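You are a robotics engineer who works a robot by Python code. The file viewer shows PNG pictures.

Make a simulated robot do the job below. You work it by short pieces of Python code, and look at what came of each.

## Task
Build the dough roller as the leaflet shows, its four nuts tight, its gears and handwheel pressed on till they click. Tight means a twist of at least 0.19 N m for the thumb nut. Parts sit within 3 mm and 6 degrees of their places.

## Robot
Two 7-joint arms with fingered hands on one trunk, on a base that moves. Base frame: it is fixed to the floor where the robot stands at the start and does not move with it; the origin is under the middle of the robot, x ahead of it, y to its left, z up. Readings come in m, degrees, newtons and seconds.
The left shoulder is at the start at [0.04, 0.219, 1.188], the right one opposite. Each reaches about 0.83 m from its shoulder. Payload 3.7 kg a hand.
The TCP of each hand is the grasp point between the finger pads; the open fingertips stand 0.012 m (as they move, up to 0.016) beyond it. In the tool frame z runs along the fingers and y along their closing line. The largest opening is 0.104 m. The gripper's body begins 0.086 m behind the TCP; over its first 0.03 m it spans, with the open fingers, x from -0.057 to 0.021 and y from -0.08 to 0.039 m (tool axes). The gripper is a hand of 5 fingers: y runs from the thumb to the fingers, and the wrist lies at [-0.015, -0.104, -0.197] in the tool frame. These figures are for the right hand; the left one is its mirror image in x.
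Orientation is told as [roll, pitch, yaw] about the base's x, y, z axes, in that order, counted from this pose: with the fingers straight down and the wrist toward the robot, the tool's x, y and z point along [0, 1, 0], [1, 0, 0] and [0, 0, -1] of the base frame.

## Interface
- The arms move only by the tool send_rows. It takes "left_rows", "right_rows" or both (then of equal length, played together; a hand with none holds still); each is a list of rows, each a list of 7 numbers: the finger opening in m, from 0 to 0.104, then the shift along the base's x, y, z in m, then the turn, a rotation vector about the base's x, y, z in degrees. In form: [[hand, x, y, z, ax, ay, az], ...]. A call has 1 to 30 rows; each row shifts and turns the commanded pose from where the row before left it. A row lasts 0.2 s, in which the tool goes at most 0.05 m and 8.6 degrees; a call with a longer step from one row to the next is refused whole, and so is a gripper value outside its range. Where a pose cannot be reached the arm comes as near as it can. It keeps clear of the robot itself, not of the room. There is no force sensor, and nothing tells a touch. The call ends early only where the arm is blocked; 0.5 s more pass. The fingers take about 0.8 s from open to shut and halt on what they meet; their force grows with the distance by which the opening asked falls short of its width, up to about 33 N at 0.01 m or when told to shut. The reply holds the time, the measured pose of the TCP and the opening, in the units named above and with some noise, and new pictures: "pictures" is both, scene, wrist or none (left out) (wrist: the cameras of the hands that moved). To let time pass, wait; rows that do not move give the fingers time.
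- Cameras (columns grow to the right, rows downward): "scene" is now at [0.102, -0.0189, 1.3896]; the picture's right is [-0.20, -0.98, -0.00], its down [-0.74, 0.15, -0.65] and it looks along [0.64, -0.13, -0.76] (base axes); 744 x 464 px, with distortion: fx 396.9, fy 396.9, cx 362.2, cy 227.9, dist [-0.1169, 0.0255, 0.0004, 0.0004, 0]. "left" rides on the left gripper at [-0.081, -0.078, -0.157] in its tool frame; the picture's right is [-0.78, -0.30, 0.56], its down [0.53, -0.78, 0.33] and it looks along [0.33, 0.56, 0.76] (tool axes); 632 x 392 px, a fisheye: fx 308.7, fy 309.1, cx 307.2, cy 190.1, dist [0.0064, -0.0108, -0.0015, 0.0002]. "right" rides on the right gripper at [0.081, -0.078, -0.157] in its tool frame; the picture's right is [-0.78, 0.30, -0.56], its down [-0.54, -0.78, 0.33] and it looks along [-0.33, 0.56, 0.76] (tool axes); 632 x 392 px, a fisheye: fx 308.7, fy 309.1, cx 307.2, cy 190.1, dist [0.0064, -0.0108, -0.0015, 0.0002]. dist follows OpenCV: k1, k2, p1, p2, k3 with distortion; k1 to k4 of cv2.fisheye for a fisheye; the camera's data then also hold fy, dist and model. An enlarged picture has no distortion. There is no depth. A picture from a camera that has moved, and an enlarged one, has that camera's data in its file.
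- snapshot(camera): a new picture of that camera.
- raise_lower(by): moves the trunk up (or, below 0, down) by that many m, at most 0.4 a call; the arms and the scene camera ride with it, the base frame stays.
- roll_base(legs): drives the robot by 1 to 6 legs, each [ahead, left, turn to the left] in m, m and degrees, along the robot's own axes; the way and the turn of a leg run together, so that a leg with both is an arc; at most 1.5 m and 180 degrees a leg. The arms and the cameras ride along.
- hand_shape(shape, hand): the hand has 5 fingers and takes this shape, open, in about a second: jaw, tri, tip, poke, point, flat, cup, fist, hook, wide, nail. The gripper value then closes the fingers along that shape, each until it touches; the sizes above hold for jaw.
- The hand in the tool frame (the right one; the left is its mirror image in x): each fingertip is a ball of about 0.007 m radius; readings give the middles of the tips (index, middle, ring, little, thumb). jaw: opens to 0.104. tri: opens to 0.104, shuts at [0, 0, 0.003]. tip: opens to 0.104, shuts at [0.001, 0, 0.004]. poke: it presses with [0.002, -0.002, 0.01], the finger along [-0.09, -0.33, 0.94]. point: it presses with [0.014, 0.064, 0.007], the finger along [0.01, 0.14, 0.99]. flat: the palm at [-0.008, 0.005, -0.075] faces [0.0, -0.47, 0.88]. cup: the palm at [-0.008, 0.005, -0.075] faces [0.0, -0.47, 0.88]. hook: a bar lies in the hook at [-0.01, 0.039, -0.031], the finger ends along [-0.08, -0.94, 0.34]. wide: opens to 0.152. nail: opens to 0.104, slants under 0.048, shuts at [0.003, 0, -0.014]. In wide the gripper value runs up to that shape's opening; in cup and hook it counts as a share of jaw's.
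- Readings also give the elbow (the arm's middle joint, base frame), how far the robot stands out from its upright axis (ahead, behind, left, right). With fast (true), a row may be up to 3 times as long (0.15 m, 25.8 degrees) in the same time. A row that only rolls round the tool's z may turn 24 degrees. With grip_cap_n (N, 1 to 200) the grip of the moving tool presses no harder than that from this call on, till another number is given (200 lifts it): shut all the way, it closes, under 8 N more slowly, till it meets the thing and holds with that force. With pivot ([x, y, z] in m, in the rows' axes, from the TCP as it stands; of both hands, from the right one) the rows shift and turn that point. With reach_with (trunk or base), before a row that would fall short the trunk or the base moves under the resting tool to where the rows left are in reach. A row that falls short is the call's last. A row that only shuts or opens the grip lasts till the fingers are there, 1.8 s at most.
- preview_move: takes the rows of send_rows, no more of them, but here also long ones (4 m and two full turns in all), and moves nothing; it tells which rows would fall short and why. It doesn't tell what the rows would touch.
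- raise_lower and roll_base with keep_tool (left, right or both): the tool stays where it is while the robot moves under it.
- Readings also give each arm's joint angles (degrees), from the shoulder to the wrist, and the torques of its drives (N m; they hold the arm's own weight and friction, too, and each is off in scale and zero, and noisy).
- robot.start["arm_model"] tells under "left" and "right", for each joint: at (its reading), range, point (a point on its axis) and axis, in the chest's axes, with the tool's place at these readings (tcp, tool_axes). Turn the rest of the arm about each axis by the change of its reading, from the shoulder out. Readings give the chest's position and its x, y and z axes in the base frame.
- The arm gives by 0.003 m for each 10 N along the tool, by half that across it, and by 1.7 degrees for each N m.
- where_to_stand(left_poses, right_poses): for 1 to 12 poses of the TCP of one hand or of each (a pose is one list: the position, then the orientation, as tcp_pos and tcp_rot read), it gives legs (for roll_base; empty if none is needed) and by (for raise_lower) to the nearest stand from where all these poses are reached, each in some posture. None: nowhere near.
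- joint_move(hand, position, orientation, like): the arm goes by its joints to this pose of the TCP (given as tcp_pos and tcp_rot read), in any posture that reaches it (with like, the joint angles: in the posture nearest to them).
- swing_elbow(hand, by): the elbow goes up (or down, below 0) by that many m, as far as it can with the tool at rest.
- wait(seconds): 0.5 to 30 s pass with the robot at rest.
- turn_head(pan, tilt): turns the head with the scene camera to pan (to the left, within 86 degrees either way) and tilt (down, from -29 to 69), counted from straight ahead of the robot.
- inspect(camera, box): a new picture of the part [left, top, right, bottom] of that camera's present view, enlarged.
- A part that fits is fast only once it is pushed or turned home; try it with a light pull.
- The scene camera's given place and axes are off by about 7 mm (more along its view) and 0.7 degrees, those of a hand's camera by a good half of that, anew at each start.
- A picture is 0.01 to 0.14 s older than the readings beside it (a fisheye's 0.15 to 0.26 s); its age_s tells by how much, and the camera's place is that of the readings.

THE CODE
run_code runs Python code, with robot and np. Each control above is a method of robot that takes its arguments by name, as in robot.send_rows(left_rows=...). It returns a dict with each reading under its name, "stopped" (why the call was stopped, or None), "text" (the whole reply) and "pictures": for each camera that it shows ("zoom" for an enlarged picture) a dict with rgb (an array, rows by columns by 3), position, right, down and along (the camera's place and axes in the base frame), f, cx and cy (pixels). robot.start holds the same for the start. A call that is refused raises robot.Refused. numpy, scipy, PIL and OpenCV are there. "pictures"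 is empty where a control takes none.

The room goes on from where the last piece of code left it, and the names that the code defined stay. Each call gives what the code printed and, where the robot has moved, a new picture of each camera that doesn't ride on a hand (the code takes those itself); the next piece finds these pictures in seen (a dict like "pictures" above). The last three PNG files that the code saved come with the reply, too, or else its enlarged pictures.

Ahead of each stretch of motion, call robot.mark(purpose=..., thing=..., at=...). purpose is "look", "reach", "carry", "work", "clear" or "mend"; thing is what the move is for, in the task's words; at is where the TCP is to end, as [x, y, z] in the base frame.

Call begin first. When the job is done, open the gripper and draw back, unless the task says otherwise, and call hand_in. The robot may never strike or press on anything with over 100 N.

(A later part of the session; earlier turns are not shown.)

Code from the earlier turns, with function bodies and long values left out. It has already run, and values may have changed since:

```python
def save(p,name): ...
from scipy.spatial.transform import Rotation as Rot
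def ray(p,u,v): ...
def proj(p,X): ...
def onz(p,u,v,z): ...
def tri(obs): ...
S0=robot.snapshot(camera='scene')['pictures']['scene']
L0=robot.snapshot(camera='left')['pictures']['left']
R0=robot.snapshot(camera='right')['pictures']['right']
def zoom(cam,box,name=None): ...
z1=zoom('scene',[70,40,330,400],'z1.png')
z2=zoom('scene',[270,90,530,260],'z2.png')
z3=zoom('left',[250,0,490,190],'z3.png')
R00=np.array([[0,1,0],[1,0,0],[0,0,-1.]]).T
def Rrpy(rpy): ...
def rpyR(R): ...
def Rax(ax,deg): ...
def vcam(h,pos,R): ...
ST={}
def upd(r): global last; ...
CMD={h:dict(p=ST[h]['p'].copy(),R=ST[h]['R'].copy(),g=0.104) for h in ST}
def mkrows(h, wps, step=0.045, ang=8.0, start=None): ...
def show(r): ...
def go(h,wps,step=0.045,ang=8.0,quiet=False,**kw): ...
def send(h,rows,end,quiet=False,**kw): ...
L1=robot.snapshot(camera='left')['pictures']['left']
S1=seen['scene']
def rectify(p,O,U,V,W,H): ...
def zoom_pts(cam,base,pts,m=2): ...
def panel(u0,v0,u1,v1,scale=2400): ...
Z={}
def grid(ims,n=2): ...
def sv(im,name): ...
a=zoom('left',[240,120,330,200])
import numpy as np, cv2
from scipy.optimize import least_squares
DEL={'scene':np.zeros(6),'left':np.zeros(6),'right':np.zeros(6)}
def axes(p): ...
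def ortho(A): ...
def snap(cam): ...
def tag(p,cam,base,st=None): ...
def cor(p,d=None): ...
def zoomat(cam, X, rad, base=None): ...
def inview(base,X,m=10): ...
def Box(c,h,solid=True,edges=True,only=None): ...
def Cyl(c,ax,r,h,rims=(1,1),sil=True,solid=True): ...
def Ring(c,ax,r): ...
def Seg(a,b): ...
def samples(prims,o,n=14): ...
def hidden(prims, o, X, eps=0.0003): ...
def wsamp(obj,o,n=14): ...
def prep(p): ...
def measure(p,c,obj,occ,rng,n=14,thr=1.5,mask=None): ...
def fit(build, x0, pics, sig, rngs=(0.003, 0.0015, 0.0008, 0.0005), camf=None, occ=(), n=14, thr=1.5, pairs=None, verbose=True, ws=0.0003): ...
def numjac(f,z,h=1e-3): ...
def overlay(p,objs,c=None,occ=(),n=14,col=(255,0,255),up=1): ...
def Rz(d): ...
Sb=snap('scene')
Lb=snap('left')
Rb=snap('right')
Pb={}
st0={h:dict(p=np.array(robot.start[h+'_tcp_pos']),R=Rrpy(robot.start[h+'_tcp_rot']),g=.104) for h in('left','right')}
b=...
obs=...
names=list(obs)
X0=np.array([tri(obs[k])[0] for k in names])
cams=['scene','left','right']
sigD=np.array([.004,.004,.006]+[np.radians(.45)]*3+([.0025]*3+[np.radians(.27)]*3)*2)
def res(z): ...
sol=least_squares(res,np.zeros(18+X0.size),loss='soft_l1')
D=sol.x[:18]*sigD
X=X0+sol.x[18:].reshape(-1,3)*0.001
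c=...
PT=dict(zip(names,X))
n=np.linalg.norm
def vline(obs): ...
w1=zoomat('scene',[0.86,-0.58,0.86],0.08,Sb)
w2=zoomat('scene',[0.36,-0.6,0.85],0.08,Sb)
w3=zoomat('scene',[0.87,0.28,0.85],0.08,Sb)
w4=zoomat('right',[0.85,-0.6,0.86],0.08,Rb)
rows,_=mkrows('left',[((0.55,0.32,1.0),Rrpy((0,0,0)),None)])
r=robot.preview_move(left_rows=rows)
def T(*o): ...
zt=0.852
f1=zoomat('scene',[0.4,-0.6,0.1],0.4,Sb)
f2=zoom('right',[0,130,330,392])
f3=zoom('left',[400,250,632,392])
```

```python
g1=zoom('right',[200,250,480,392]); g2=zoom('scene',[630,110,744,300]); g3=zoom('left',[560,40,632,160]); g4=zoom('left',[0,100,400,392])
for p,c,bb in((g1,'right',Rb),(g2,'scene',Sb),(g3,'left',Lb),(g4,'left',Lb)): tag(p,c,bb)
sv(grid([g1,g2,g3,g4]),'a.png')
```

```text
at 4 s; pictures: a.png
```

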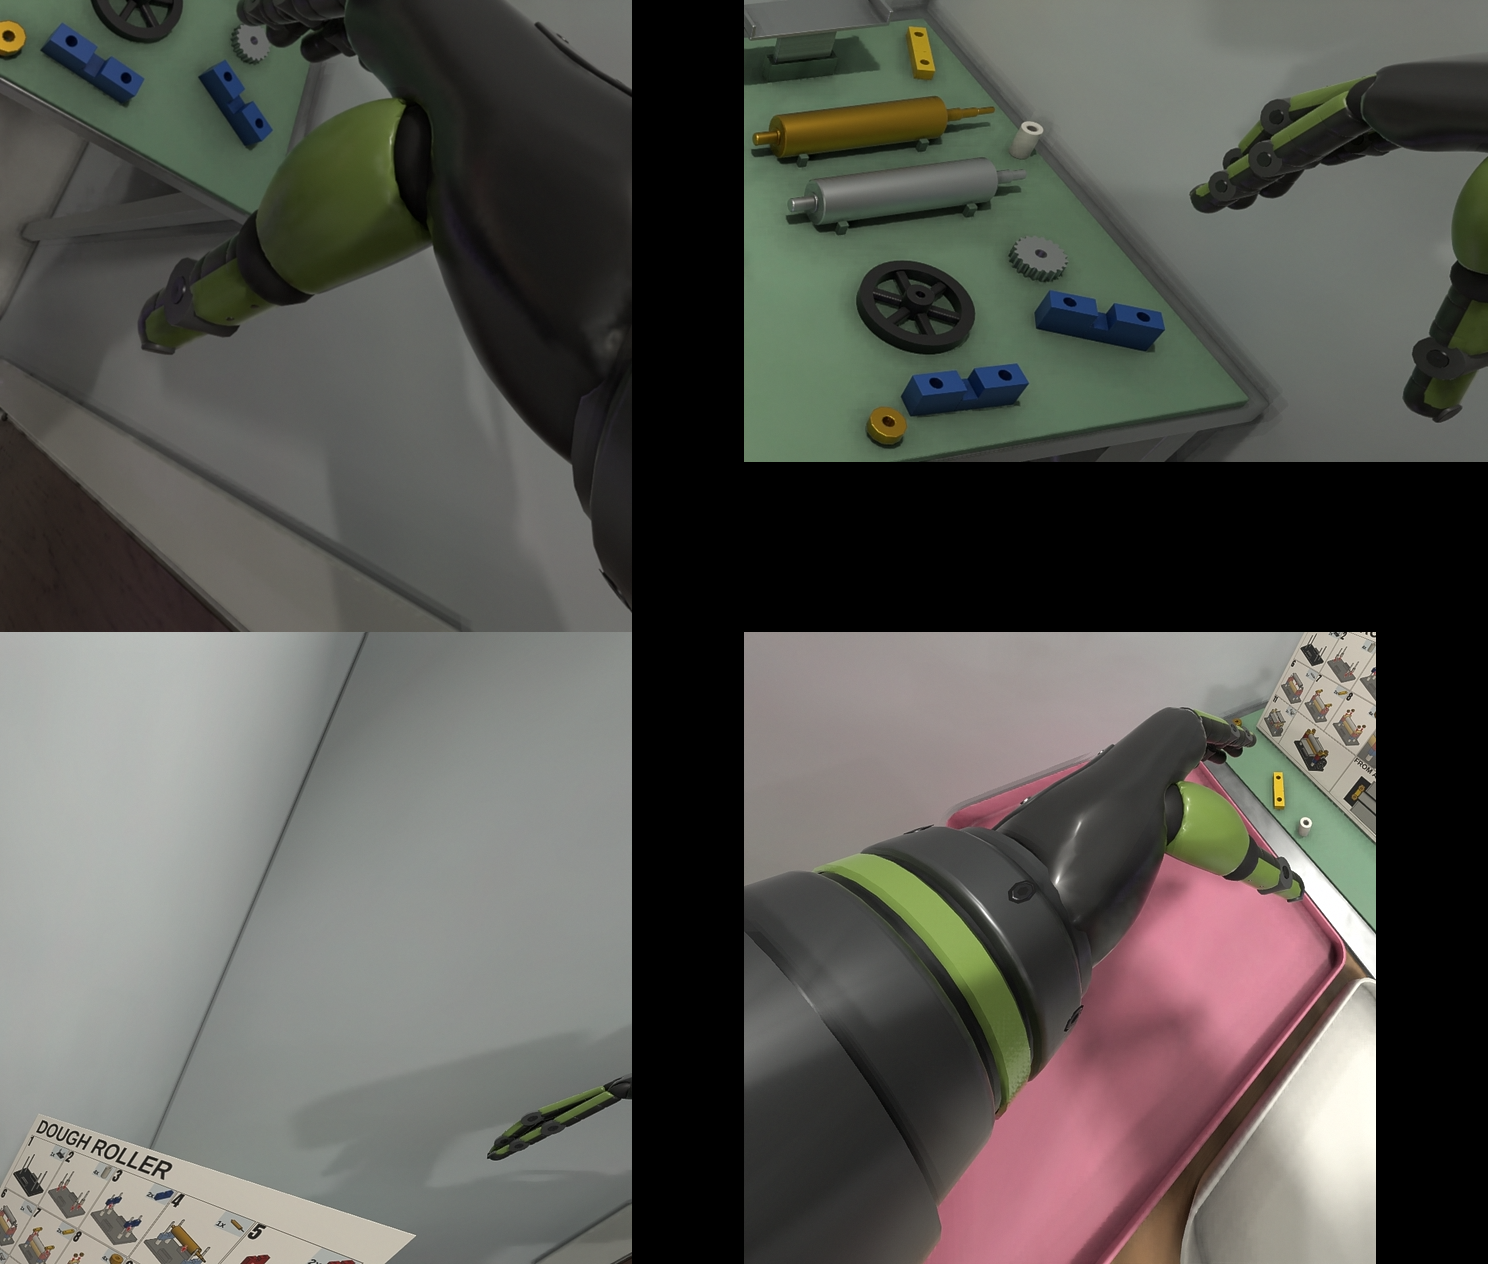

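```python
lib2=r'''
AM=robot.start['arm_model']
def fk(h,q,chest,CR=np.eye(3)):
    m=AM[h]; R=np.eye(3); t=np.zeros(3); pts=[];axs=[]
    for i in range(7):
        p=np.array(m['point'][i]); a=np.array(m['axis'][i]); a=a/np.linalg.norm(a)
        pts.append(R@p+t); axs.append(R@a)
        Ri=Rot.from_rotvec(a*np.radians(q[i]-m['at'][i])).as_matrix(); t=t+R@(p-Ri@p); R=R@Ri
    P=R@np.array(m['tcp'])+t; RR=R@ortho(np.array(m['tool_axes']).T)
    return chest+CR@P,CR@RR,np.array(pts)@CR.T+chest,np.array(axs)@CR.T
def ik(h,q,p,R,chest,CR=np.eye(3),it=30,k=0.0):
    q=np.array(q,float); rg=np.array(AM[h]['range']); mid=rg.mean(1); hw=(rg[:,1]-rg[:,0])/2
    for j in range(it):
        P,RR,pts,axs=fk(h,q,chest,CR)
        e=np.concatenate([p-P,0.25*Rot.from_matrix(R@RR.T).as_rotvec()])
        if np.linalg.norm(e)<2e-4: break
        J=np.vstack([np.cross(axs,P-pts).T,0.25*axs.T]); x=(q-mid)/hw
        w=np.ones(7)
        for _ in range(2):
            dq=(w[:,None]*J.T)@np.linalg.solve((J*w)@J.T+1e-4*np.eye(6),e)
            w=np.where(dq*x>0,np.clip((1-abs(x))/0.25,0.001,1),1)
        dq=np.degrees(dq); dq*=min(1,15/max(abs(dq).max(),1e-9))
        q=np.clip(q+dq,rg[:,0],rg[:,1])
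    return q,np.linalg.norm(e)
def chest_now(): return np.array(last['chest position']),ortho(np.array(last['chest axes']).T)
def seg(a,b,r0,r1=None,n=4):
    r1=r0 if r1 is None else r1
    return [list(np.array(a)+(np.array(b)-np.array(a))*s)+[r0+(r1-r0)*s] for s in np.linspace(0,1,n)]
def hand_spheres(h,g,shape='jaw'):
    y=g/2+0.007; S=[];N=[]
    def add(n,l): S.extend(l); N.extend([n]*len(l))
    for nm,x,xm,zt,on in (('index',.006,.012,.004,1),('middle',-.011,-.009,.004,shape in('jaw','tri')),('ring',-.028,-.029,0,shape=='jaw'),('little',-.043,-.048,-.014,shape=='jaw')):
        mcp=np.array([xm,.022,-.068+(.0 if nm!='little' else -.008)])
        if on:
            tip=np.array([x,y,zt]); pip=np.array([(x+xm)/2,.028+.57*y,-.036+(zt-.004)*.7]); dip=np.array([x,.012+.88*y,zt-.017])
        else:
            pip=np.array([xm,.028,-.03]); dip=np.array([xm,.006,-.028]); tip=np.array([xm,-.008,-.042])
        add(nm,seg(mcp,pip,.011,.009,3)+seg(pip,dip,.009,.008,3)[1:]); add(nm+'tip',[list(tip)+[.007]])
    add('thumb',seg([0,-.028,-.095],[0,-.02-.48*y,-.052],.019,.013,4)+seg([0,-.02-.48*y,-.052],[0,-.008-.83*y,-.016],.011,.010,4)[1:]); add('thumbtip',[[0,-y,.003,.007]])
    for x in(.006,-.017,-.040): add('palm',seg([x,.018,-.080],[x*.6-.006,-.04,-.12],.017,.022,4))
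    add('flange',seg([-.015,-.062,-.142],[-.015,-.104,-.197],.040,.047,3))
    add('camera',[[.086,-.086,-.168,.03],[.045,-.09,-.175,.015]])
    S=np.array(S)
    if h=='left': S[:,0]*=-1
    return S,N
def sdist(obs,X):
    out={}
    for nm,(prims,t,R) in obs.items():
        Y=(X-t)@R; d=np.full(len(X),9.)
        for q in prims:
            if not q['solid']: continue
            Z=Y-q['c']
            if q['k']=='box': e=abs(Z)-q['h']
            else:
                i=q['ax']; e=np.stack([np.hypot(Z[:,(i+1)%3],Z[:,(i+2)%3])-q['r'],abs(Z[:,i])-q['h']],1)
            d=np.minimum(d,np.linalg.norm(np.maximum(e,0),axis=1)+np.minimum(e.max(1),0))
        out[nm]=d
    return out
def body(h,p,R,g,shape,pts=None):
    S,N=hand_spheres(h,g,shape); X=S[:,:3]@R.T+p; r=S[:,3]; N=list(N)
    if pts is not None:
        A=np.array(seg(pts[5],pts[4],.047,.047,6)+seg(pts[4],pts[3],.047,.065,3)+seg(pts[3],pts[1],.068,.06,6)); X=np.vstack([X,A[:,:3]]); r=np.concatenate([r,A[:,3]]); N+=['forearm']*9+['upper']*6
    return X,r,N
def clear(h,p,R,g,shape,pts=None,skip=(),obs=None):
    X,r,N=body(h,np.array(p,float),R,g,shape,pts); out=[]
    for nm,d in sdist({k:v for k,v in (obs or W).items() if k not in skip},X).items():
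        d=d-r; i=d.argmin(); out.append((round(float(d[i])*1000),nm,N[i]))
    return sorted(out)
def sim(h,wps,shape,skip=(),q=None,chest=None,start=None,top=5,pr=True,step=0.03):
    ch,CR=chest_now()
    if chest is not None: ch=np.array(chest[:3],float); CR=Rz(chest[3]) if len(chest)>3 else np.eye(3)
    q=np.array(last[h+'_joint angles'] if q is None else q,float); s=start or CMD[h]
    rows,end=mkrows(h,[w[:3] for w in wps],step,6,start=s); p,R=s['p'].copy(),s['R'].copy(); best={}; emax=0
    for i,w in enumerate(rows):
        p=p+w[1:4]; R=Rot.from_rotvec(np.radians(w[4:])).as_matrix()@R
        q,e=ik(h,q,p,R,ch,CR); emax=max(emax,e); pts=fk(h,q,ch,CR)[2]
        for d,nm,pt in clear(h,p,R,w[0],shape,pts,skip):
            if nm not in best or d<best[nm][0]: best[nm]=(d,nm,pt,i)
    o=sorted(best.values())
    if pr: print(h,'n',len(rows),'ikerr %.3f'%emax,'q',q.round(0),'elbow',pts[3].round(2),o[:top])
    return q,end,o,emax
'''
open('lib2.py','w').write(lib2); exec(lib2)
ch,CR=chest_now()
for h in('left','right'):
    P_,R_,pts,_=fk(h,last[h+'_joint angles'],ch,CR); print(P_-ST[h]['p'],rpyR(R_),pts[3],last[h+'_elbow'])
ZT=0.852
I3=np.eye(3)
W={}
W['table']=([Box([0.628,-0.135,ZT-.02],[.285,.505,.02])],np.zeros(3),I3)
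W['backwall']=([Box([1.408,0,1],[.5,3,2])],np.zeros(3),I3)
W['rightwall']=([Box([0,-1.132,1],[3,.5,2])],np.zeros(3),I3)
W['pink']=([Box([.66,.8,.85],[.25,.42,.05])],np.zeros(3),I3)
bTL,bTR=PT['TL'],PT['TR']; bBR=onz(cor(S1),160,337,ZT+.003); print(bBR)
ex=(bTL-bTR)/np.linalg.norm(bTL-bTR); ez=bTR-bBR; ez-=ex*(ez@ex); Lb_=np.linalg.norm(ez); ez/=Lb_; ey=np.cross(ez,ex)
W['board']=([Box([0,-.002,-Lb_/2],[np.linalg.norm(bTL-bTR)/2,.003,Lb_/2])],(bTL+bTR)/2,np.stack([ex,ey,ez],1))
for u,v in((279,178),(278,281),(286,151),(284,327)): print(onz(cor(S1),u,v,ZT+.003))
print(T((S1,230,93),(L0,214,113)),T((S1,206,199),(L0,250,245)))
q,_,_,_=sim('left',[((0.345,0.08,1.20),None,None),((0.38,0.24,1.19),Rrpy((-15,-4,-8)),None),((0.52,0.43,1.09),Rrpy((-40,-10,-20)),None)],'jaw',q=robot.start['left_joint angles'],start=st0['left'])
S_,N_=hand_spheres('right',.104); X=S_[:,:3]@ST['right']['R'].T+ST['right']['p']
def drawsph(p,X,r,c=None):
    c=c or cor(p); im=p['rgb'].copy()
    for x,rr in zip(X,r):
        d=x-c['position']
        if d@c['along']<0.03: continue
        u=proj(c,x); e=np.cross(d,[0,0,1.]); e/=np.linalg.norm(e); rad=np.linalg.norm(proj(c,x+e*rr)-u)
        if abs(u).max()<3000: cv2.circle(im,(int(u[0]),int(u[1])),int(rad),(255,0,255),1)
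    return im
S2,_=hand_spheres('left',.104); X2=S2[:,:3]@st0['left']['R'].T+st0['left']['p']
sv(grid([drawsph(g2,X,S_[:,3]),drawsph(Rb,X,S_[:,3]),drawsph(S0,X2,S2[:,3])]),'a.png')
```

```text
[-0.001   0.0028 -0.0015] [-40.1379  -9.7818 -19.8221] [0.1703 0.5115 1.1912] [0.1696, 0.5075, 1.1936]
[-0.0007  0.0008  0.0011] [-0.1084 -0.0157 -0.012 ] [-0.0983 -0.4961  1.2515] [-0.0997, -0.498, 1.2468]
[0.4033 0.2357 0.855 ]
[0.7233 0.0359 0.855 ]
[0.4721 0.0513 0.855 ]
[0.8095 0.0162 0.855 ]
[0.3876 0.0474 0.855 ]
(array([0.7019, 0.0842, 1.0693]), [0.001243340389837488, 0.0012433403898375831]) (array([0.4781, 0.1064, 1.0343]), [0.013062654295376218, 0.01306265429537607])
left n 20 ikerr 0.000 q [ 92.  70. -89.  55. 146. -75. -30.] elbow [0.17 0.51 1.19] [(62, 'board', 'ringtip', 2), (170, 'pink', 'thumbtip', 19), (231, 'table', 'ringtip', 19), (301, 'backwall', 'little', 19), (489, 'rightwall', 'camera', 0)]
at 4 s; pictures: a.png
```

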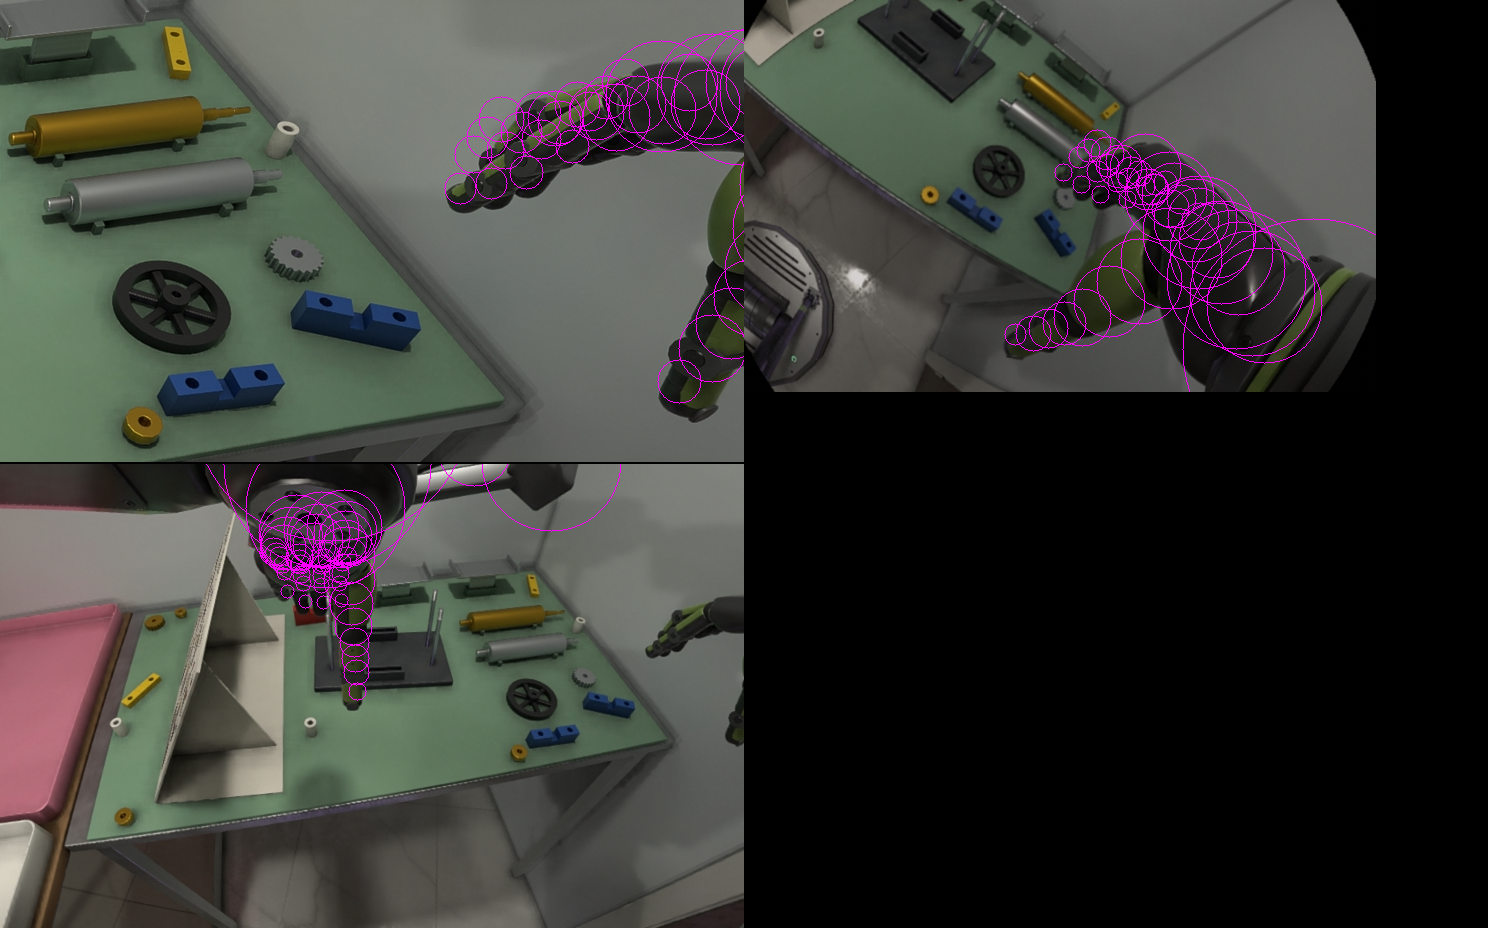

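```python
DIM=dict(L=.125,Wd=.070,T=.012,a=.092,b=.026,H=.133,r=.004,sx=.058,sl=.033,sw=.008,sh=.02, spr=.0095,sph=.030,spi=.0055, bl=.040,bw=.009,blue=.022,red=.040,yel=.010,nw=.006,nd=.011,hr=.0052, nr=.012,nh=.014,nb=.004, gr=.021,gt=.010, rr=.020,rl=.078)
def plate(D=DIM):
    P=[Box([0,0,D['T']/2],[D['Wd'],D['L'],D['T']/2])]
    for sx in(-1,1):
        for sy in(-1,1): P.append(Cyl([sx*D['b'],sy*D['a'],D['T']+D['H']/2-.0007],2,D['r'],D['H']/2-.0007,rims=(1,0))); P.append(Ring([sx*D['b'],sy*D['a'],D['T']+D['H']],2,D['r']-.0013))
        P.append(Box([sx*D['sx'],0,D['T']+D['sh']/2],[D['sw'],D['sl'],D['sh']/2]))
    return P
def spacer(D=DIM): return [Cyl([0,0,D['sph']/2],2,D['spr'],D['sph']/2),Ring([0,0,D['sph']],2,D['spi'])]
def block(kind,D=DIM):
    h=D[kind]; l=D['bl']; w=D['bw']; nw=D['nw']; nd=D['nd']
    if kind=='yel': P=[Box([0,0,h/2],[l,w,h/2])]
    else:
        P=[Box([0,0,(h-nd)/2],[nw+.001,w,(h-nd)/2],edges=False)]
        for s in(-1,1):
            P.append(Box([s*(l+nw)/2,0,h/2],[(l-nw)/2,w,h/2],only=lambda i,m,s=s: i==0 or m[0]*s>0 or (i==1 and m[2]>0)))
            P.append(Seg([-nw,s*w,h-nd],[nw,s*w,h-nd]))
    return P+[Ring([s*D['b'],0,h],2,D['hr']) for s in(-1,1)]
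def nut(D=DIM): return [Cyl([0,0,(D['nh']+D['nb'])/2],2,D['nr'],(D['nh']-D['nb'])/2),Ring([0,0,D['nh']],2,.0042)]
def gear(D=DIM): return [Cyl([0,0,D['gt']/2],2,D['gr'],D['gt']/2,rims=(0,0),sil=False),Ring([0,0,D['gt']],2,.0042)]
def wheel(D=DIM): return [Cyl([0,0,.006],2,.044,.006),Ring([0,0,.012],2,.035),Cyl([0,0,.016],2,.011,.004,rims=(0,1),sil=False),Ring([0,0,.02],2,.0035)]
def roller(kind,D=DIM):
    P=[Cyl([0,0,0],1,D['rr'],D['rl']),Cyl([0,.091,0],1,.005,.011,rims=(0,1)),Cyl([0,-.0925,0],1,.005,.0125,rims=(1,0)),Cyl([0,-.112,0],1,.004,.007,rims=(1,0))]
    if kind=='G': P.append(Cyl([0,-.130,0],1,.003,.011,rims=(1,0)))
    return P
def tray(D=DIM): return [Box([0,0,.0485],[.030,.072,.0015]),Box([0,.070,.055],[.030,.002,.005]),Box([0,-.070,.055],[.030,.002,.005]),Box([0,0,.0235],[.003,.028,.0235])]
def ob(pr,x,y,yaw=0,z=None): return (pr,np.array([x,y,ZT if z is None else z]),Rz(yaw))
for p in (Pb['r_roll'],Pb['r_near'],Pb['l_sp']): pass
c_=np.mean([PT[k] for k in('fNL','fFL','fNR','fFR')],0); print(c_)
keys=['L','Wd','T','a','b','H','r','sx','sl','sw','sh']
def camx(x,p):
    i=cams.index(p['cam']); return cor(p,x[6*i:6*i+6])
def build(x):
    D=dict(DIM); D.update(zip(keys,x[22:])); return [ob(plate(D),x[18],x[19],x[21],x[20])]
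x0=np.concatenate([DEL['scene'],DEL['left'],DEL['right'],[c_[0],c_[1],ZT,-7.2],[DIM[k]*1.012 for k in keys]])
sig=np.concatenate([sigD*.3,[.003,.003,.003,1],[.002]*len(keys)])
pics=[Pb['s_plate'],z3,Pb['r_plate']]
x=fit(build,x0,pics,sig,camf=camx)
print(x[18:22],dict(zip(keys,np.round(x[22:]*1000,2))))
sv(grid([overlay(p,build(x),camx(x,p)) for p in pics]),'a.png')
xpl=x
```

```text
[ 0.6274 -0.1573  0.8646]
fit: n 1717 median mm 0.193
[ 0.6271 -0.1569  0.8502 -7.3284] {'L': np.float64(126.36), 'Wd': np.float64(71.04), 'T': np.float64(14.07), 'a': np.float64(93.72), 'b': np.float64(26.51), 'H': np.float64(132.9), 'r': np.float64(4.1), 'sx': np.float64(60.77), 'sl': np.float64(34.36), 'sw': np.float64(7.18), 'sh': np.float64(17.48)}
at 4 s; pictures: a.png
```

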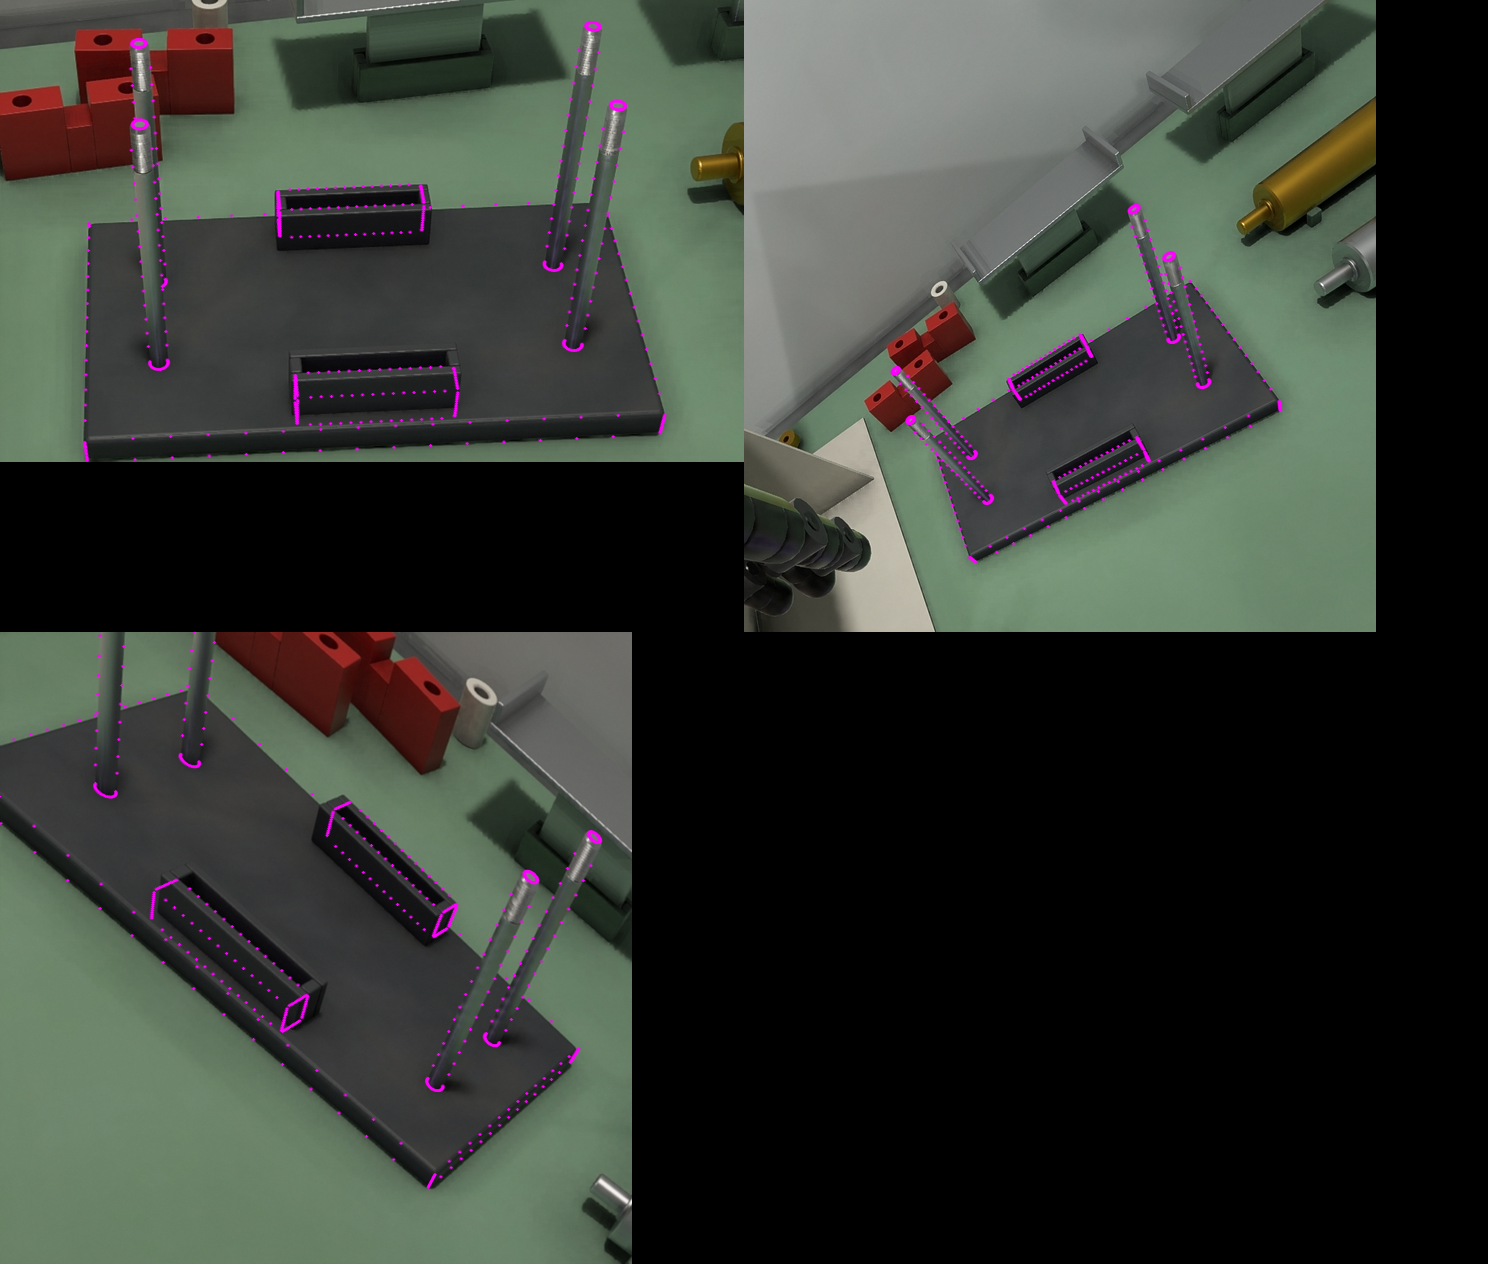

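```python
x0=xpl.copy()
for k,v in dict(sx=.053,sl=.036,sw=.008,sh=.020).items(): x0[22+keys.index(k)]=v
x=fit(build,x0,pics,sig,camf=camx); xpl=x
print(x[18:22],{k:round(float(v)*1000,2) for k,v in zip(keys,x[22:])})
for i,c in enumerate(cams): DEL[c]=x[6*i:6*i+6].copy()
DIM.update(zip(keys,x[22:])); ZT=0.8515
POSE={'plate':[x[18],x[19],x[21]]}
def Sz(p,u,v,h): return onz(cor(p),u,v,ZT+h)
def two(p,a,b,h):
    A,B=Sz(p,*a,h),Sz(p,*b,h); d=B-A; print('len',np.linalg.norm(d)); return [(A[0]+B[0])/2,(A[1]+B[1])/2,np.degrees(np.arctan2(d[1],d[0]))]
POSE['blue1']=two(Z['s_near'],(236,311),(360.5,296.5),.024); POSE['blue2']=two(Z['s_near'],(478,164),(611,190.5),.024)
POSE['red1']=two(Z['s_red'],(876-744,266),(1024-744,247),.042); POSE['red2']=two(Z['s_red'],(990-744,180),(1133-744,179),.042)
POSE['yelR']=two(Z['s_roll'],(1152.5-744,113),(1140-744,57.5),.011); POSE['yelL']=two(Z['s_left'],(1028.5-744,317.5),(1099-744,259),.011)
for k,(p,u,v,h) in dict(spL=(Z['s_left'],980.5-744,393,.031),spF=(Z['s_red'],1139-744,123,.031),spR=(Z['s_roll'],1366-744,244,.031),spM=(S1,312,258,.031),nutNR=(Z['s_near'],149,380,.014),nutNL=(S1,125,351,.014),nutFL=(w3,464,839-632,.014),gearG=(w3,279,901-632,.01),gearS=(Z['s_near'],425,76,.01),wheel=(Z['s_near'],206.5,150,.02),nutB=(z3,45,438,.014)).items():
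    POSE[k]=list(Sz(p,u,v,h)[:2])+[0]
A=Sz(Z['s_roll'],815-744,267,.024);B=Sz(Z['s_roll'],1290-744,208,.024); d=(A-B)/np.linalg.norm(A-B); print(np.linalg.norm(A-B)); POSE['rollG']=list((A-d*.102)[:2])+[np.degrees(np.arctan2(d[1],d[0]))-90]
A=Sz(Z['s_roll'],886-744,398,.024);B=Sz(Z['s_roll'],1352-744,335,.024); d=(A-B)/np.linalg.norm(A-B); print(np.linalg.norm(A-B)); POSE['rollS']=list((A-d*.102)[:2])+[np.degrees(np.arctan2(d[1],d[0]))-90]
print(T((Z['s_tray'],397,238),(Pb['r_roll'],302,675-632)),T((Z['s_tray'],637,212),(Pb['r_roll'],505,858-632)),T((Z['s_tray'],45,277),(z3,236,281)),T((Z['s_tray'],298,250),(z3,378,167)))
print(T((Z['s_tray'],596,139),(Pb['r_roll'],532,785-632)),T((Z['s_tray'],268,173),(z3,342,128)))
for k,v in POSE.items(): print(k,np.round(v,4))
```

```text
fit: n 1976 median mm 0.161
[ 0.628  -0.1562  0.8497 -7.3432] {'L': 126.51, 'Wd': 71.24, 'T': 14.17, 'a': 93.9, 'b': 26.58, 'H': 132.99, 'r': 4.12, 'sx': 53.2, 'sl': 36.56, 'sw': 9.38, 'sh': 21.67}
len 0.05314119159583453
len 0.0531559183779056
len 0.05289559169424695
len 0.05270179197607206
len 0.053019390147814656
len 0.052710152732922774
0.2437345887751616
0.22310135394397065
(array([ 0.7851, -0.3619,  0.9153]), [0.0003593966475963065, 0.0003593966475962471]) (array([ 0.7843, -0.5081,  0.9158]), [0.0009718275948532409, 0.0009718275948529572]) (array([ 0.7918, -0.1586,  0.9113]), [0.0004436324488997578, 0.0004436324488998638]) (array([ 0.7761, -0.299 ,  0.9213]), [0.0006661058227731027, 0.0006661058227728549])
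(array([ 0.8402, -0.5039,  0.9291]), [0.00070890860370994, 0.0007089086037100303]) (array([ 0.8385, -0.3002,  0.9308]), [0.0008312628087951867, 0.0008312628087950938])
plate [ 0.628  -0.1562 -7.3432]
blue1 [  0.3931  -0.3966 -93.1723]
blue2 [   0.4341   -0.5345 -117.0642]
red1 [  0.7764  -0.0424 -88.9176]
red2 [   0.8147   -0.0876 -100.2533]
yelR [  0.809   -0.5743 -19.9615]
yelL [  0.6359   0.2998 -38.7212]
spL [0.5451 0.3184 0.    ]
spF [ 0.8613 -0.1237  0.    ]
spR [ 0.6414 -0.5935  0.    ]
spM [ 0.4863 -0.0079  0.    ]
nutNR [ 0.3762 -0.3269  0.    ]
nutNL [0.3804 0.2831 0.    ]
nutFL [0.8593 0.251  0.    ]
gearG [0.8424 0.3089 0.    ]
gearS [ 0.5091 -0.5311  0.    ]
wheel [ 0.4788 -0.4016  0.    ]
nutB [0.8503 0.1102 0.    ]
rollG [ 0.6819 -0.4385 -0.3143]
rollS [ 0.5913 -0.4379 -0.2484]
at 4 s; pictures: none, as the robot has not moved
```

```python
POSE['tray1']=[0.812,-0.229,0]; POSE['tray2']=[0.8125,-0.434,0]
def model(k):
    if k=='plate': return plate()
    if k.startswith('sp'): return spacer()
    if k.startswith('blue'): return block('blue')
    if k.startswith('red'): return block('red')
    if k.startswith('yel'): return block('yel')
    if k.startswith('nut'): return nut()
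    if k.startswith('gear'): return gear()
    if k=='wheel': return wheel()
    if k.startswith('roll'): return roller(k[-1])
    if k.startswith('tray'): return tray()
def setW():
    for k,v in POSE.items():
        z=v[3] if len(v)>3 else ZT+(.024 if k.startswith('roll') else .017 if k.startswith('tray') else 0)
        W[k]=ob(model(k),v[0],v[1],v[2],z)
    W['table']=([Box([0.628,-0.135,ZT-.02],[.285,.505,.02])],np.zeros(3),I3)
setW()
# stand: floor sheet and gussets (stepped boxes)
gy=np.degrees(np.arctan2(ex[1],ex[0])); gp=[]
for gx in(.085,.335):
    for i in range(8):
        z0=i*.027; yb=-z0*.575; yf=-.184+z0*.22
        gp.append(Box([gx,(yb+yf)/2,z0+.0135],[.003,(yb-yf)/2,.0135]))
gp.append(Box([.21,-.094,.002],[.21,.095,.002]))
W['gusset']=(gp,np.array([bBR[0],bBR[1],ZT]),Rz(gy))
sv(overlay(S1,[W[k] for k in W if k not in('backwall','rightwall','table','pink')],up=2,n=6),'a.png')
def Rg(h,yaw,tilt=0,pitch=0):
    # tilt>0: wrist leans to the little-finger side is negative; tilt>0 leans the wrist to the thin (index/camera) side. pitch>0 leans the wrist to the thumb side
    s=1 if h=='right' else -1
    return Rz(yaw)@Rax('y',-pitch)@Rax('x',-s*tilt)@R00
def stat(h,p,R,g,shape,chest,skip=(),q0=None):
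    ch=np.array(chest[:3],float); CR=Rz(chest[3]) if len(chest)>3 else I3
    q0=last[h+'_joint angles'] if q0 is None else q0
    q,e=ik(h,q0,np.array(p,float),R,ch,CR,it=60); pts=fk(h,q,ch,CR)[2]
    return q,e,clear(h,p,R,g,shape,pts,skip),pts
def post(n):
    pr,t,R=W['plate']; sx=-1 if n[0]=='N' else 1; sy=1 if n[1]=='L' else -1
    return t+R@np.array([sx*DIM['b'],sy*DIM['a'],DIM['T']+DIM['H']])
for n_ in('NL','FL','NR','FR'): print(n_,post(n_))
qL=[90,40,-80,80,120,-80,30]
for chest in([0.1,0,1.19],[0.2,0,1.19],[0.2,-0.05,1.22]):
  for yaw in(-60,-45,-30,-15,0,15):
    for pn in('NL',):
      o=[]
      for dz in(0.02,-0.055):
        q,e,cl,pts=stat('left',post(pn)+[0,0,dz],Rg('left',yaw),.02,'tri',chest,skip=['plate'],q0=qL); o.append(('%.3f'%e,cl[0]))
      print(chest,yaw,pn,o,q.round(0),pts[3].round(2))
```

```text
NL [ 0.6136 -0.0597  0.9987]
FL [ 0.6663 -0.0665  0.9987]
NR [ 0.5896 -0.246   0.9987]
FR [ 0.6423 -0.2528  0.9987]
[0.1, 0, 1.19] -60 NL [('0.000', (38, 'board', 'flange')), ('0.000', (-27, 'board', 'forearm'))] [ 84.  18. -91.  86.  79. -50.  10.] [0.45 0.3  1.16]
[0.1, 0, 1.19] -45 NL [('0.000', (44, 'board', 'flange')), ('0.000', (-20, 'board', 'forearm'))] [ 88.  17. -97.  91.  67. -51.  37.] [0.45 0.3  1.18]
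[0.1, 0, 1.19] -30 NL [('0.000', (53, 'board', 'forearm')), ('0.000', (-14, 'board', 'forearm'))] [  92.   15. -101.   93.   59.  -57.   61.] [0.45 0.28 1.2 ]
[0.1, 0, 1.19] -15 NL [('0.000', (60, 'board', 'forearm')), ('0.000', (-5, 'board', 'forearm'))] [  94.   11. -104.   93.   56.  -65.   79.] [0.45 0.26 1.21]
[0.1, 0, 1.19] 0 NL [('0.000', (70, 'board', 'forearm')), ('0.000', (5, 'board', 'forearm'))] [  96.    6. -107.   91.   58.  -73.   94.] [0.46 0.23 1.22]
[0.1, 0, 1.19] 15 NL [('0.000', (67, 'board', 'little')), ('0.000', (18, 'board', 'forearm'))] [  97.    0. -108.   86.   62.  -81.  107.] [0.46 0.2  1.22]
[0.2, 0, 1.19] -60 NL [('0.000', (38, 'board', 'flange')), ('0.000', (-25, 'board', 'forearm'))] [ 86.  23. -95. 110.  65. -53.  34.] [0.54 0.33 1.17]
[0.2, 0, 1.19] -45 NL [('0.000', (44, 'board', 'flange')), ('0.000', (-21, 'board', 'forearm'))] [ 89.  21. -99. 113.  55. -59.  58.] [0.54 0.32 1.18]
[0.2, 0, 1.19] -30 NL [('0.000', (54, 'board', 'flange')), ('0.000', (-13, 'board', 'forearm'))] [  93.   16. -102.  114.   50.  -68.   79.] [0.55 0.29 1.2 ]
[0.2, 0, 1.19] -15 NL [('0.000', (64, 'board', 'forearm')), ('0.000', (-5, 'board', 'forearm'))] [  95.   11. -105.  113.   51.  -77.   96.] [0.55 0.26 1.21]
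[0.2, 0, 1.19] 0 NL [('0.000', (70, 'board', 'little')), ('0.000', (6, 'board', 'forearm'))] [  97.    6. -106.  110.   55.  -85.  111.] [0.56 0.23 1.22]
[0.2, 0, 1.19] 15 NL [('0.000', (67, 'board', 'little')), ('0.000', (19, 'board', 'forearm'))] [  98.    0. -107.  106.   62.  -92.  123.] [0.55 0.2  1.23]
[0.2, -0.05, 1.22] -60 NL [('0.000', (38, 'board', 'flange')), ('0.000', (-25, 'board', 'forearm'))] [ 81.  32. -95. 113.  62. -51.  29.] [0.51 0.32 1.17]
[0.2, -0.05, 1.22] -45 NL [('0.000', (44, 'board', 'flange')), ('0.000', (-21, 'board', 'forearm'))] [ 84.  30. -99. 117.  50. -57.  54.] [0.52 0.31 1.19]
[0.2, -0.05, 1.22] -30 NL [('0.000', (54, 'board', 'flange')), ('0.000', (-14, 'board', 'forearm'))] [  86.   26. -102.  119.   44.  -66.   75.] [0.53 0.29 1.2 ]
[0.2, -0.05, 1.22] -15 NL [('0.000', (63, 'board', 'forearm')), ('0.000', (-7, 'board', 'forearm'))] [  89.   21. -105.  119.   43.  -76.   93.] [0.54 0.27 1.21]
[0.2, -0.05, 1.22] 0 NL [('0.000', (70, 'board', 'little')), ('0.000', (3, 'board', 'forearm'))] [  91.   15. -107.  117.   47.  -85.  109.] [0.55 0.23 1.22]
[0.2, -0.05, 1.22] 15 NL [('0.000', (67, 'board', 'little')), ('0.000', (18, 'board', 'forearm'))] [  93.    9. -108.  113.   54.  -92.  123.] [0.56 0.2  1.23]
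at 4 s; pictures: a.png
```

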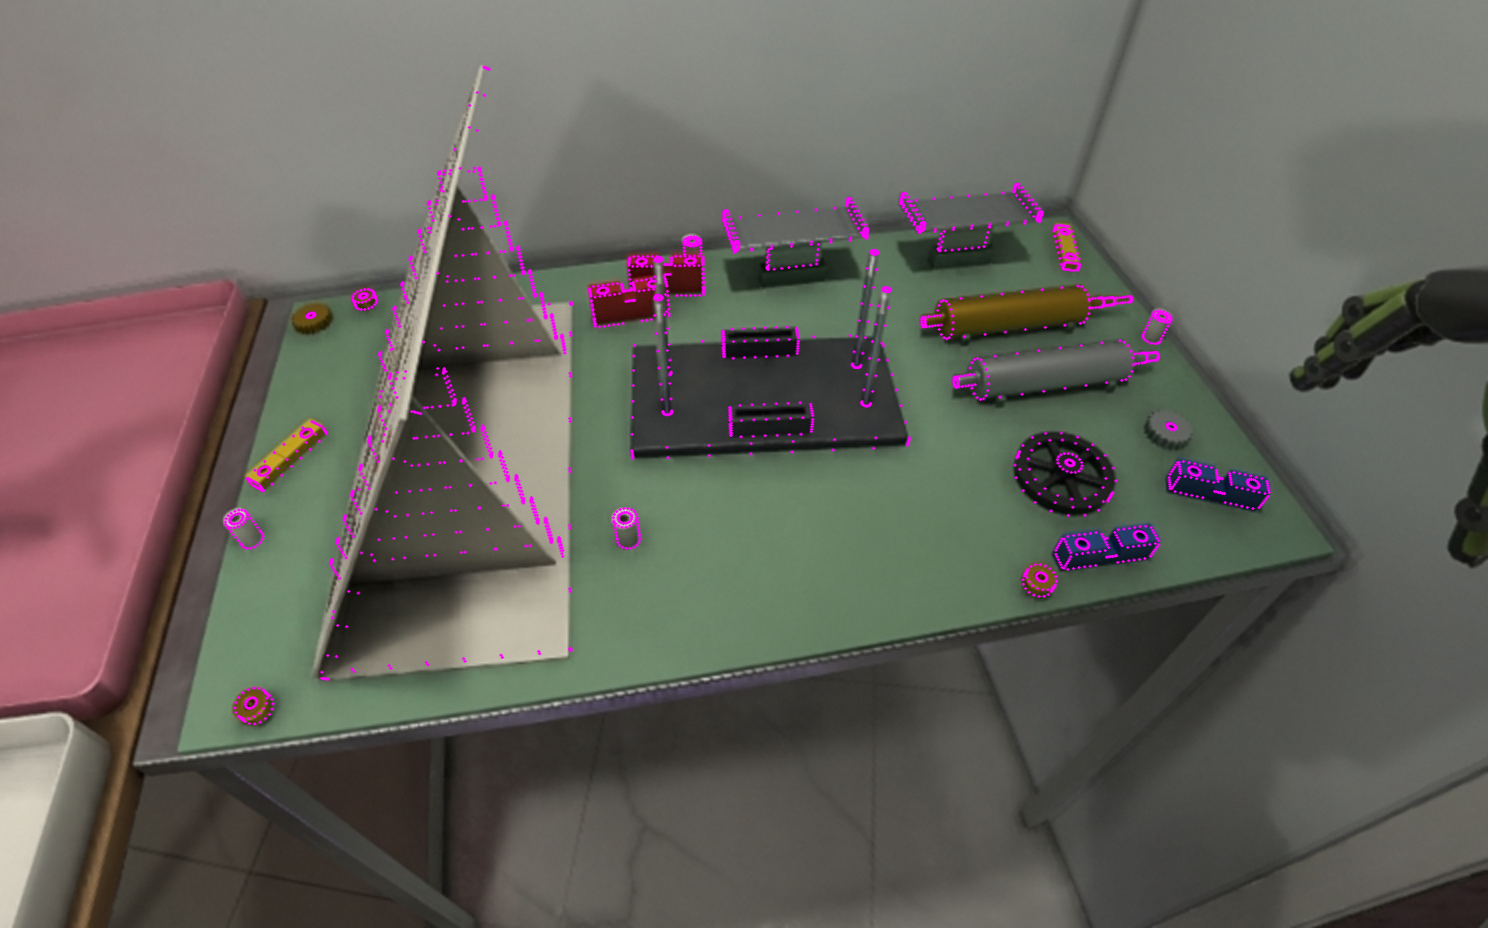

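```python
pL=np.array(POSE['spL'][:2]+[ZT+.022])
wps=[(pL+[0,0.0,0.085],Rg('left',-25),0.045)]
sim('left',wps+[(pL,None,None)],'tri',skip=['spL'])
robot.mark(purpose='reach',thing='spacer',at=list(map(float,pL)))
r=robot.hand_shape(shape='tri',hand='left'); upd(r); print(r['left_fingertips'],r['left_finger_gap'],r['left_tcp_pos'])
r=go('left',wps); print(r['left_fingertips'],r['left_joint angles'])
Lb2=snap('left'); Sb2=snap('scene')
q1=zoomat('left',pL-[0,0,.007],0.03,Lb2); q2=zoomat('left',POSE['yelL'][:2]+[ZT],0.055,Lb2); q3=zoomat('scene',pL+[0,0,.04],0.08,Sb2)
sv(grid([overlay(q1,[W['spL']]),overlay(q2,[W['yelL']]),Lb2,q3]),'a.png')
```

```text
left n 10 ikerr 0.000 q [  86.   62. -107.   90.   84.  -33.    7.] elbow [0.21 0.49 1.17] [(11, 'table', 'indextip', 9), (13, 'pink', 'little', 9), (17, 'yelL', 'middletip', 9), (68, 'board', 'indextip', 9), (68, 'gusset', 'indextip', 9)]
[[-0.0088, 0.0584, 0.0027], [0.0089, 0.0589, 0.0039], [0.0259, -0.0082, -0.0494], [0.0366, -0.0093, -0.0545], [0.0, -0.0587, 0.0024]] 0.1018 [0.5207, 0.4307, 1.0893]
left [0.545  0.3206 0.9573] [ -0.2  -0.1 -25.1] gap 0.0448 err [-0.1  2.2 -1.2]
right [ 0.2819 -0.4028  1.1143] [0.1 0.1 0.1] gap 0.1037 err [ 0.6 -0.2  0.2]
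[[-0.0082, 0.0295, 0.0034], [0.0097, 0.0298, 0.0044], [0.0245, -0.0068, -0.0545], [0.0369, -0.0082, -0.0612], [0.0003, -0.0301, 0.0032]] [96.4, 64.9, -104.3, 93.7, 89.4, -44.2, 4.6]
at 7 s; pictures: scene, a.png
```

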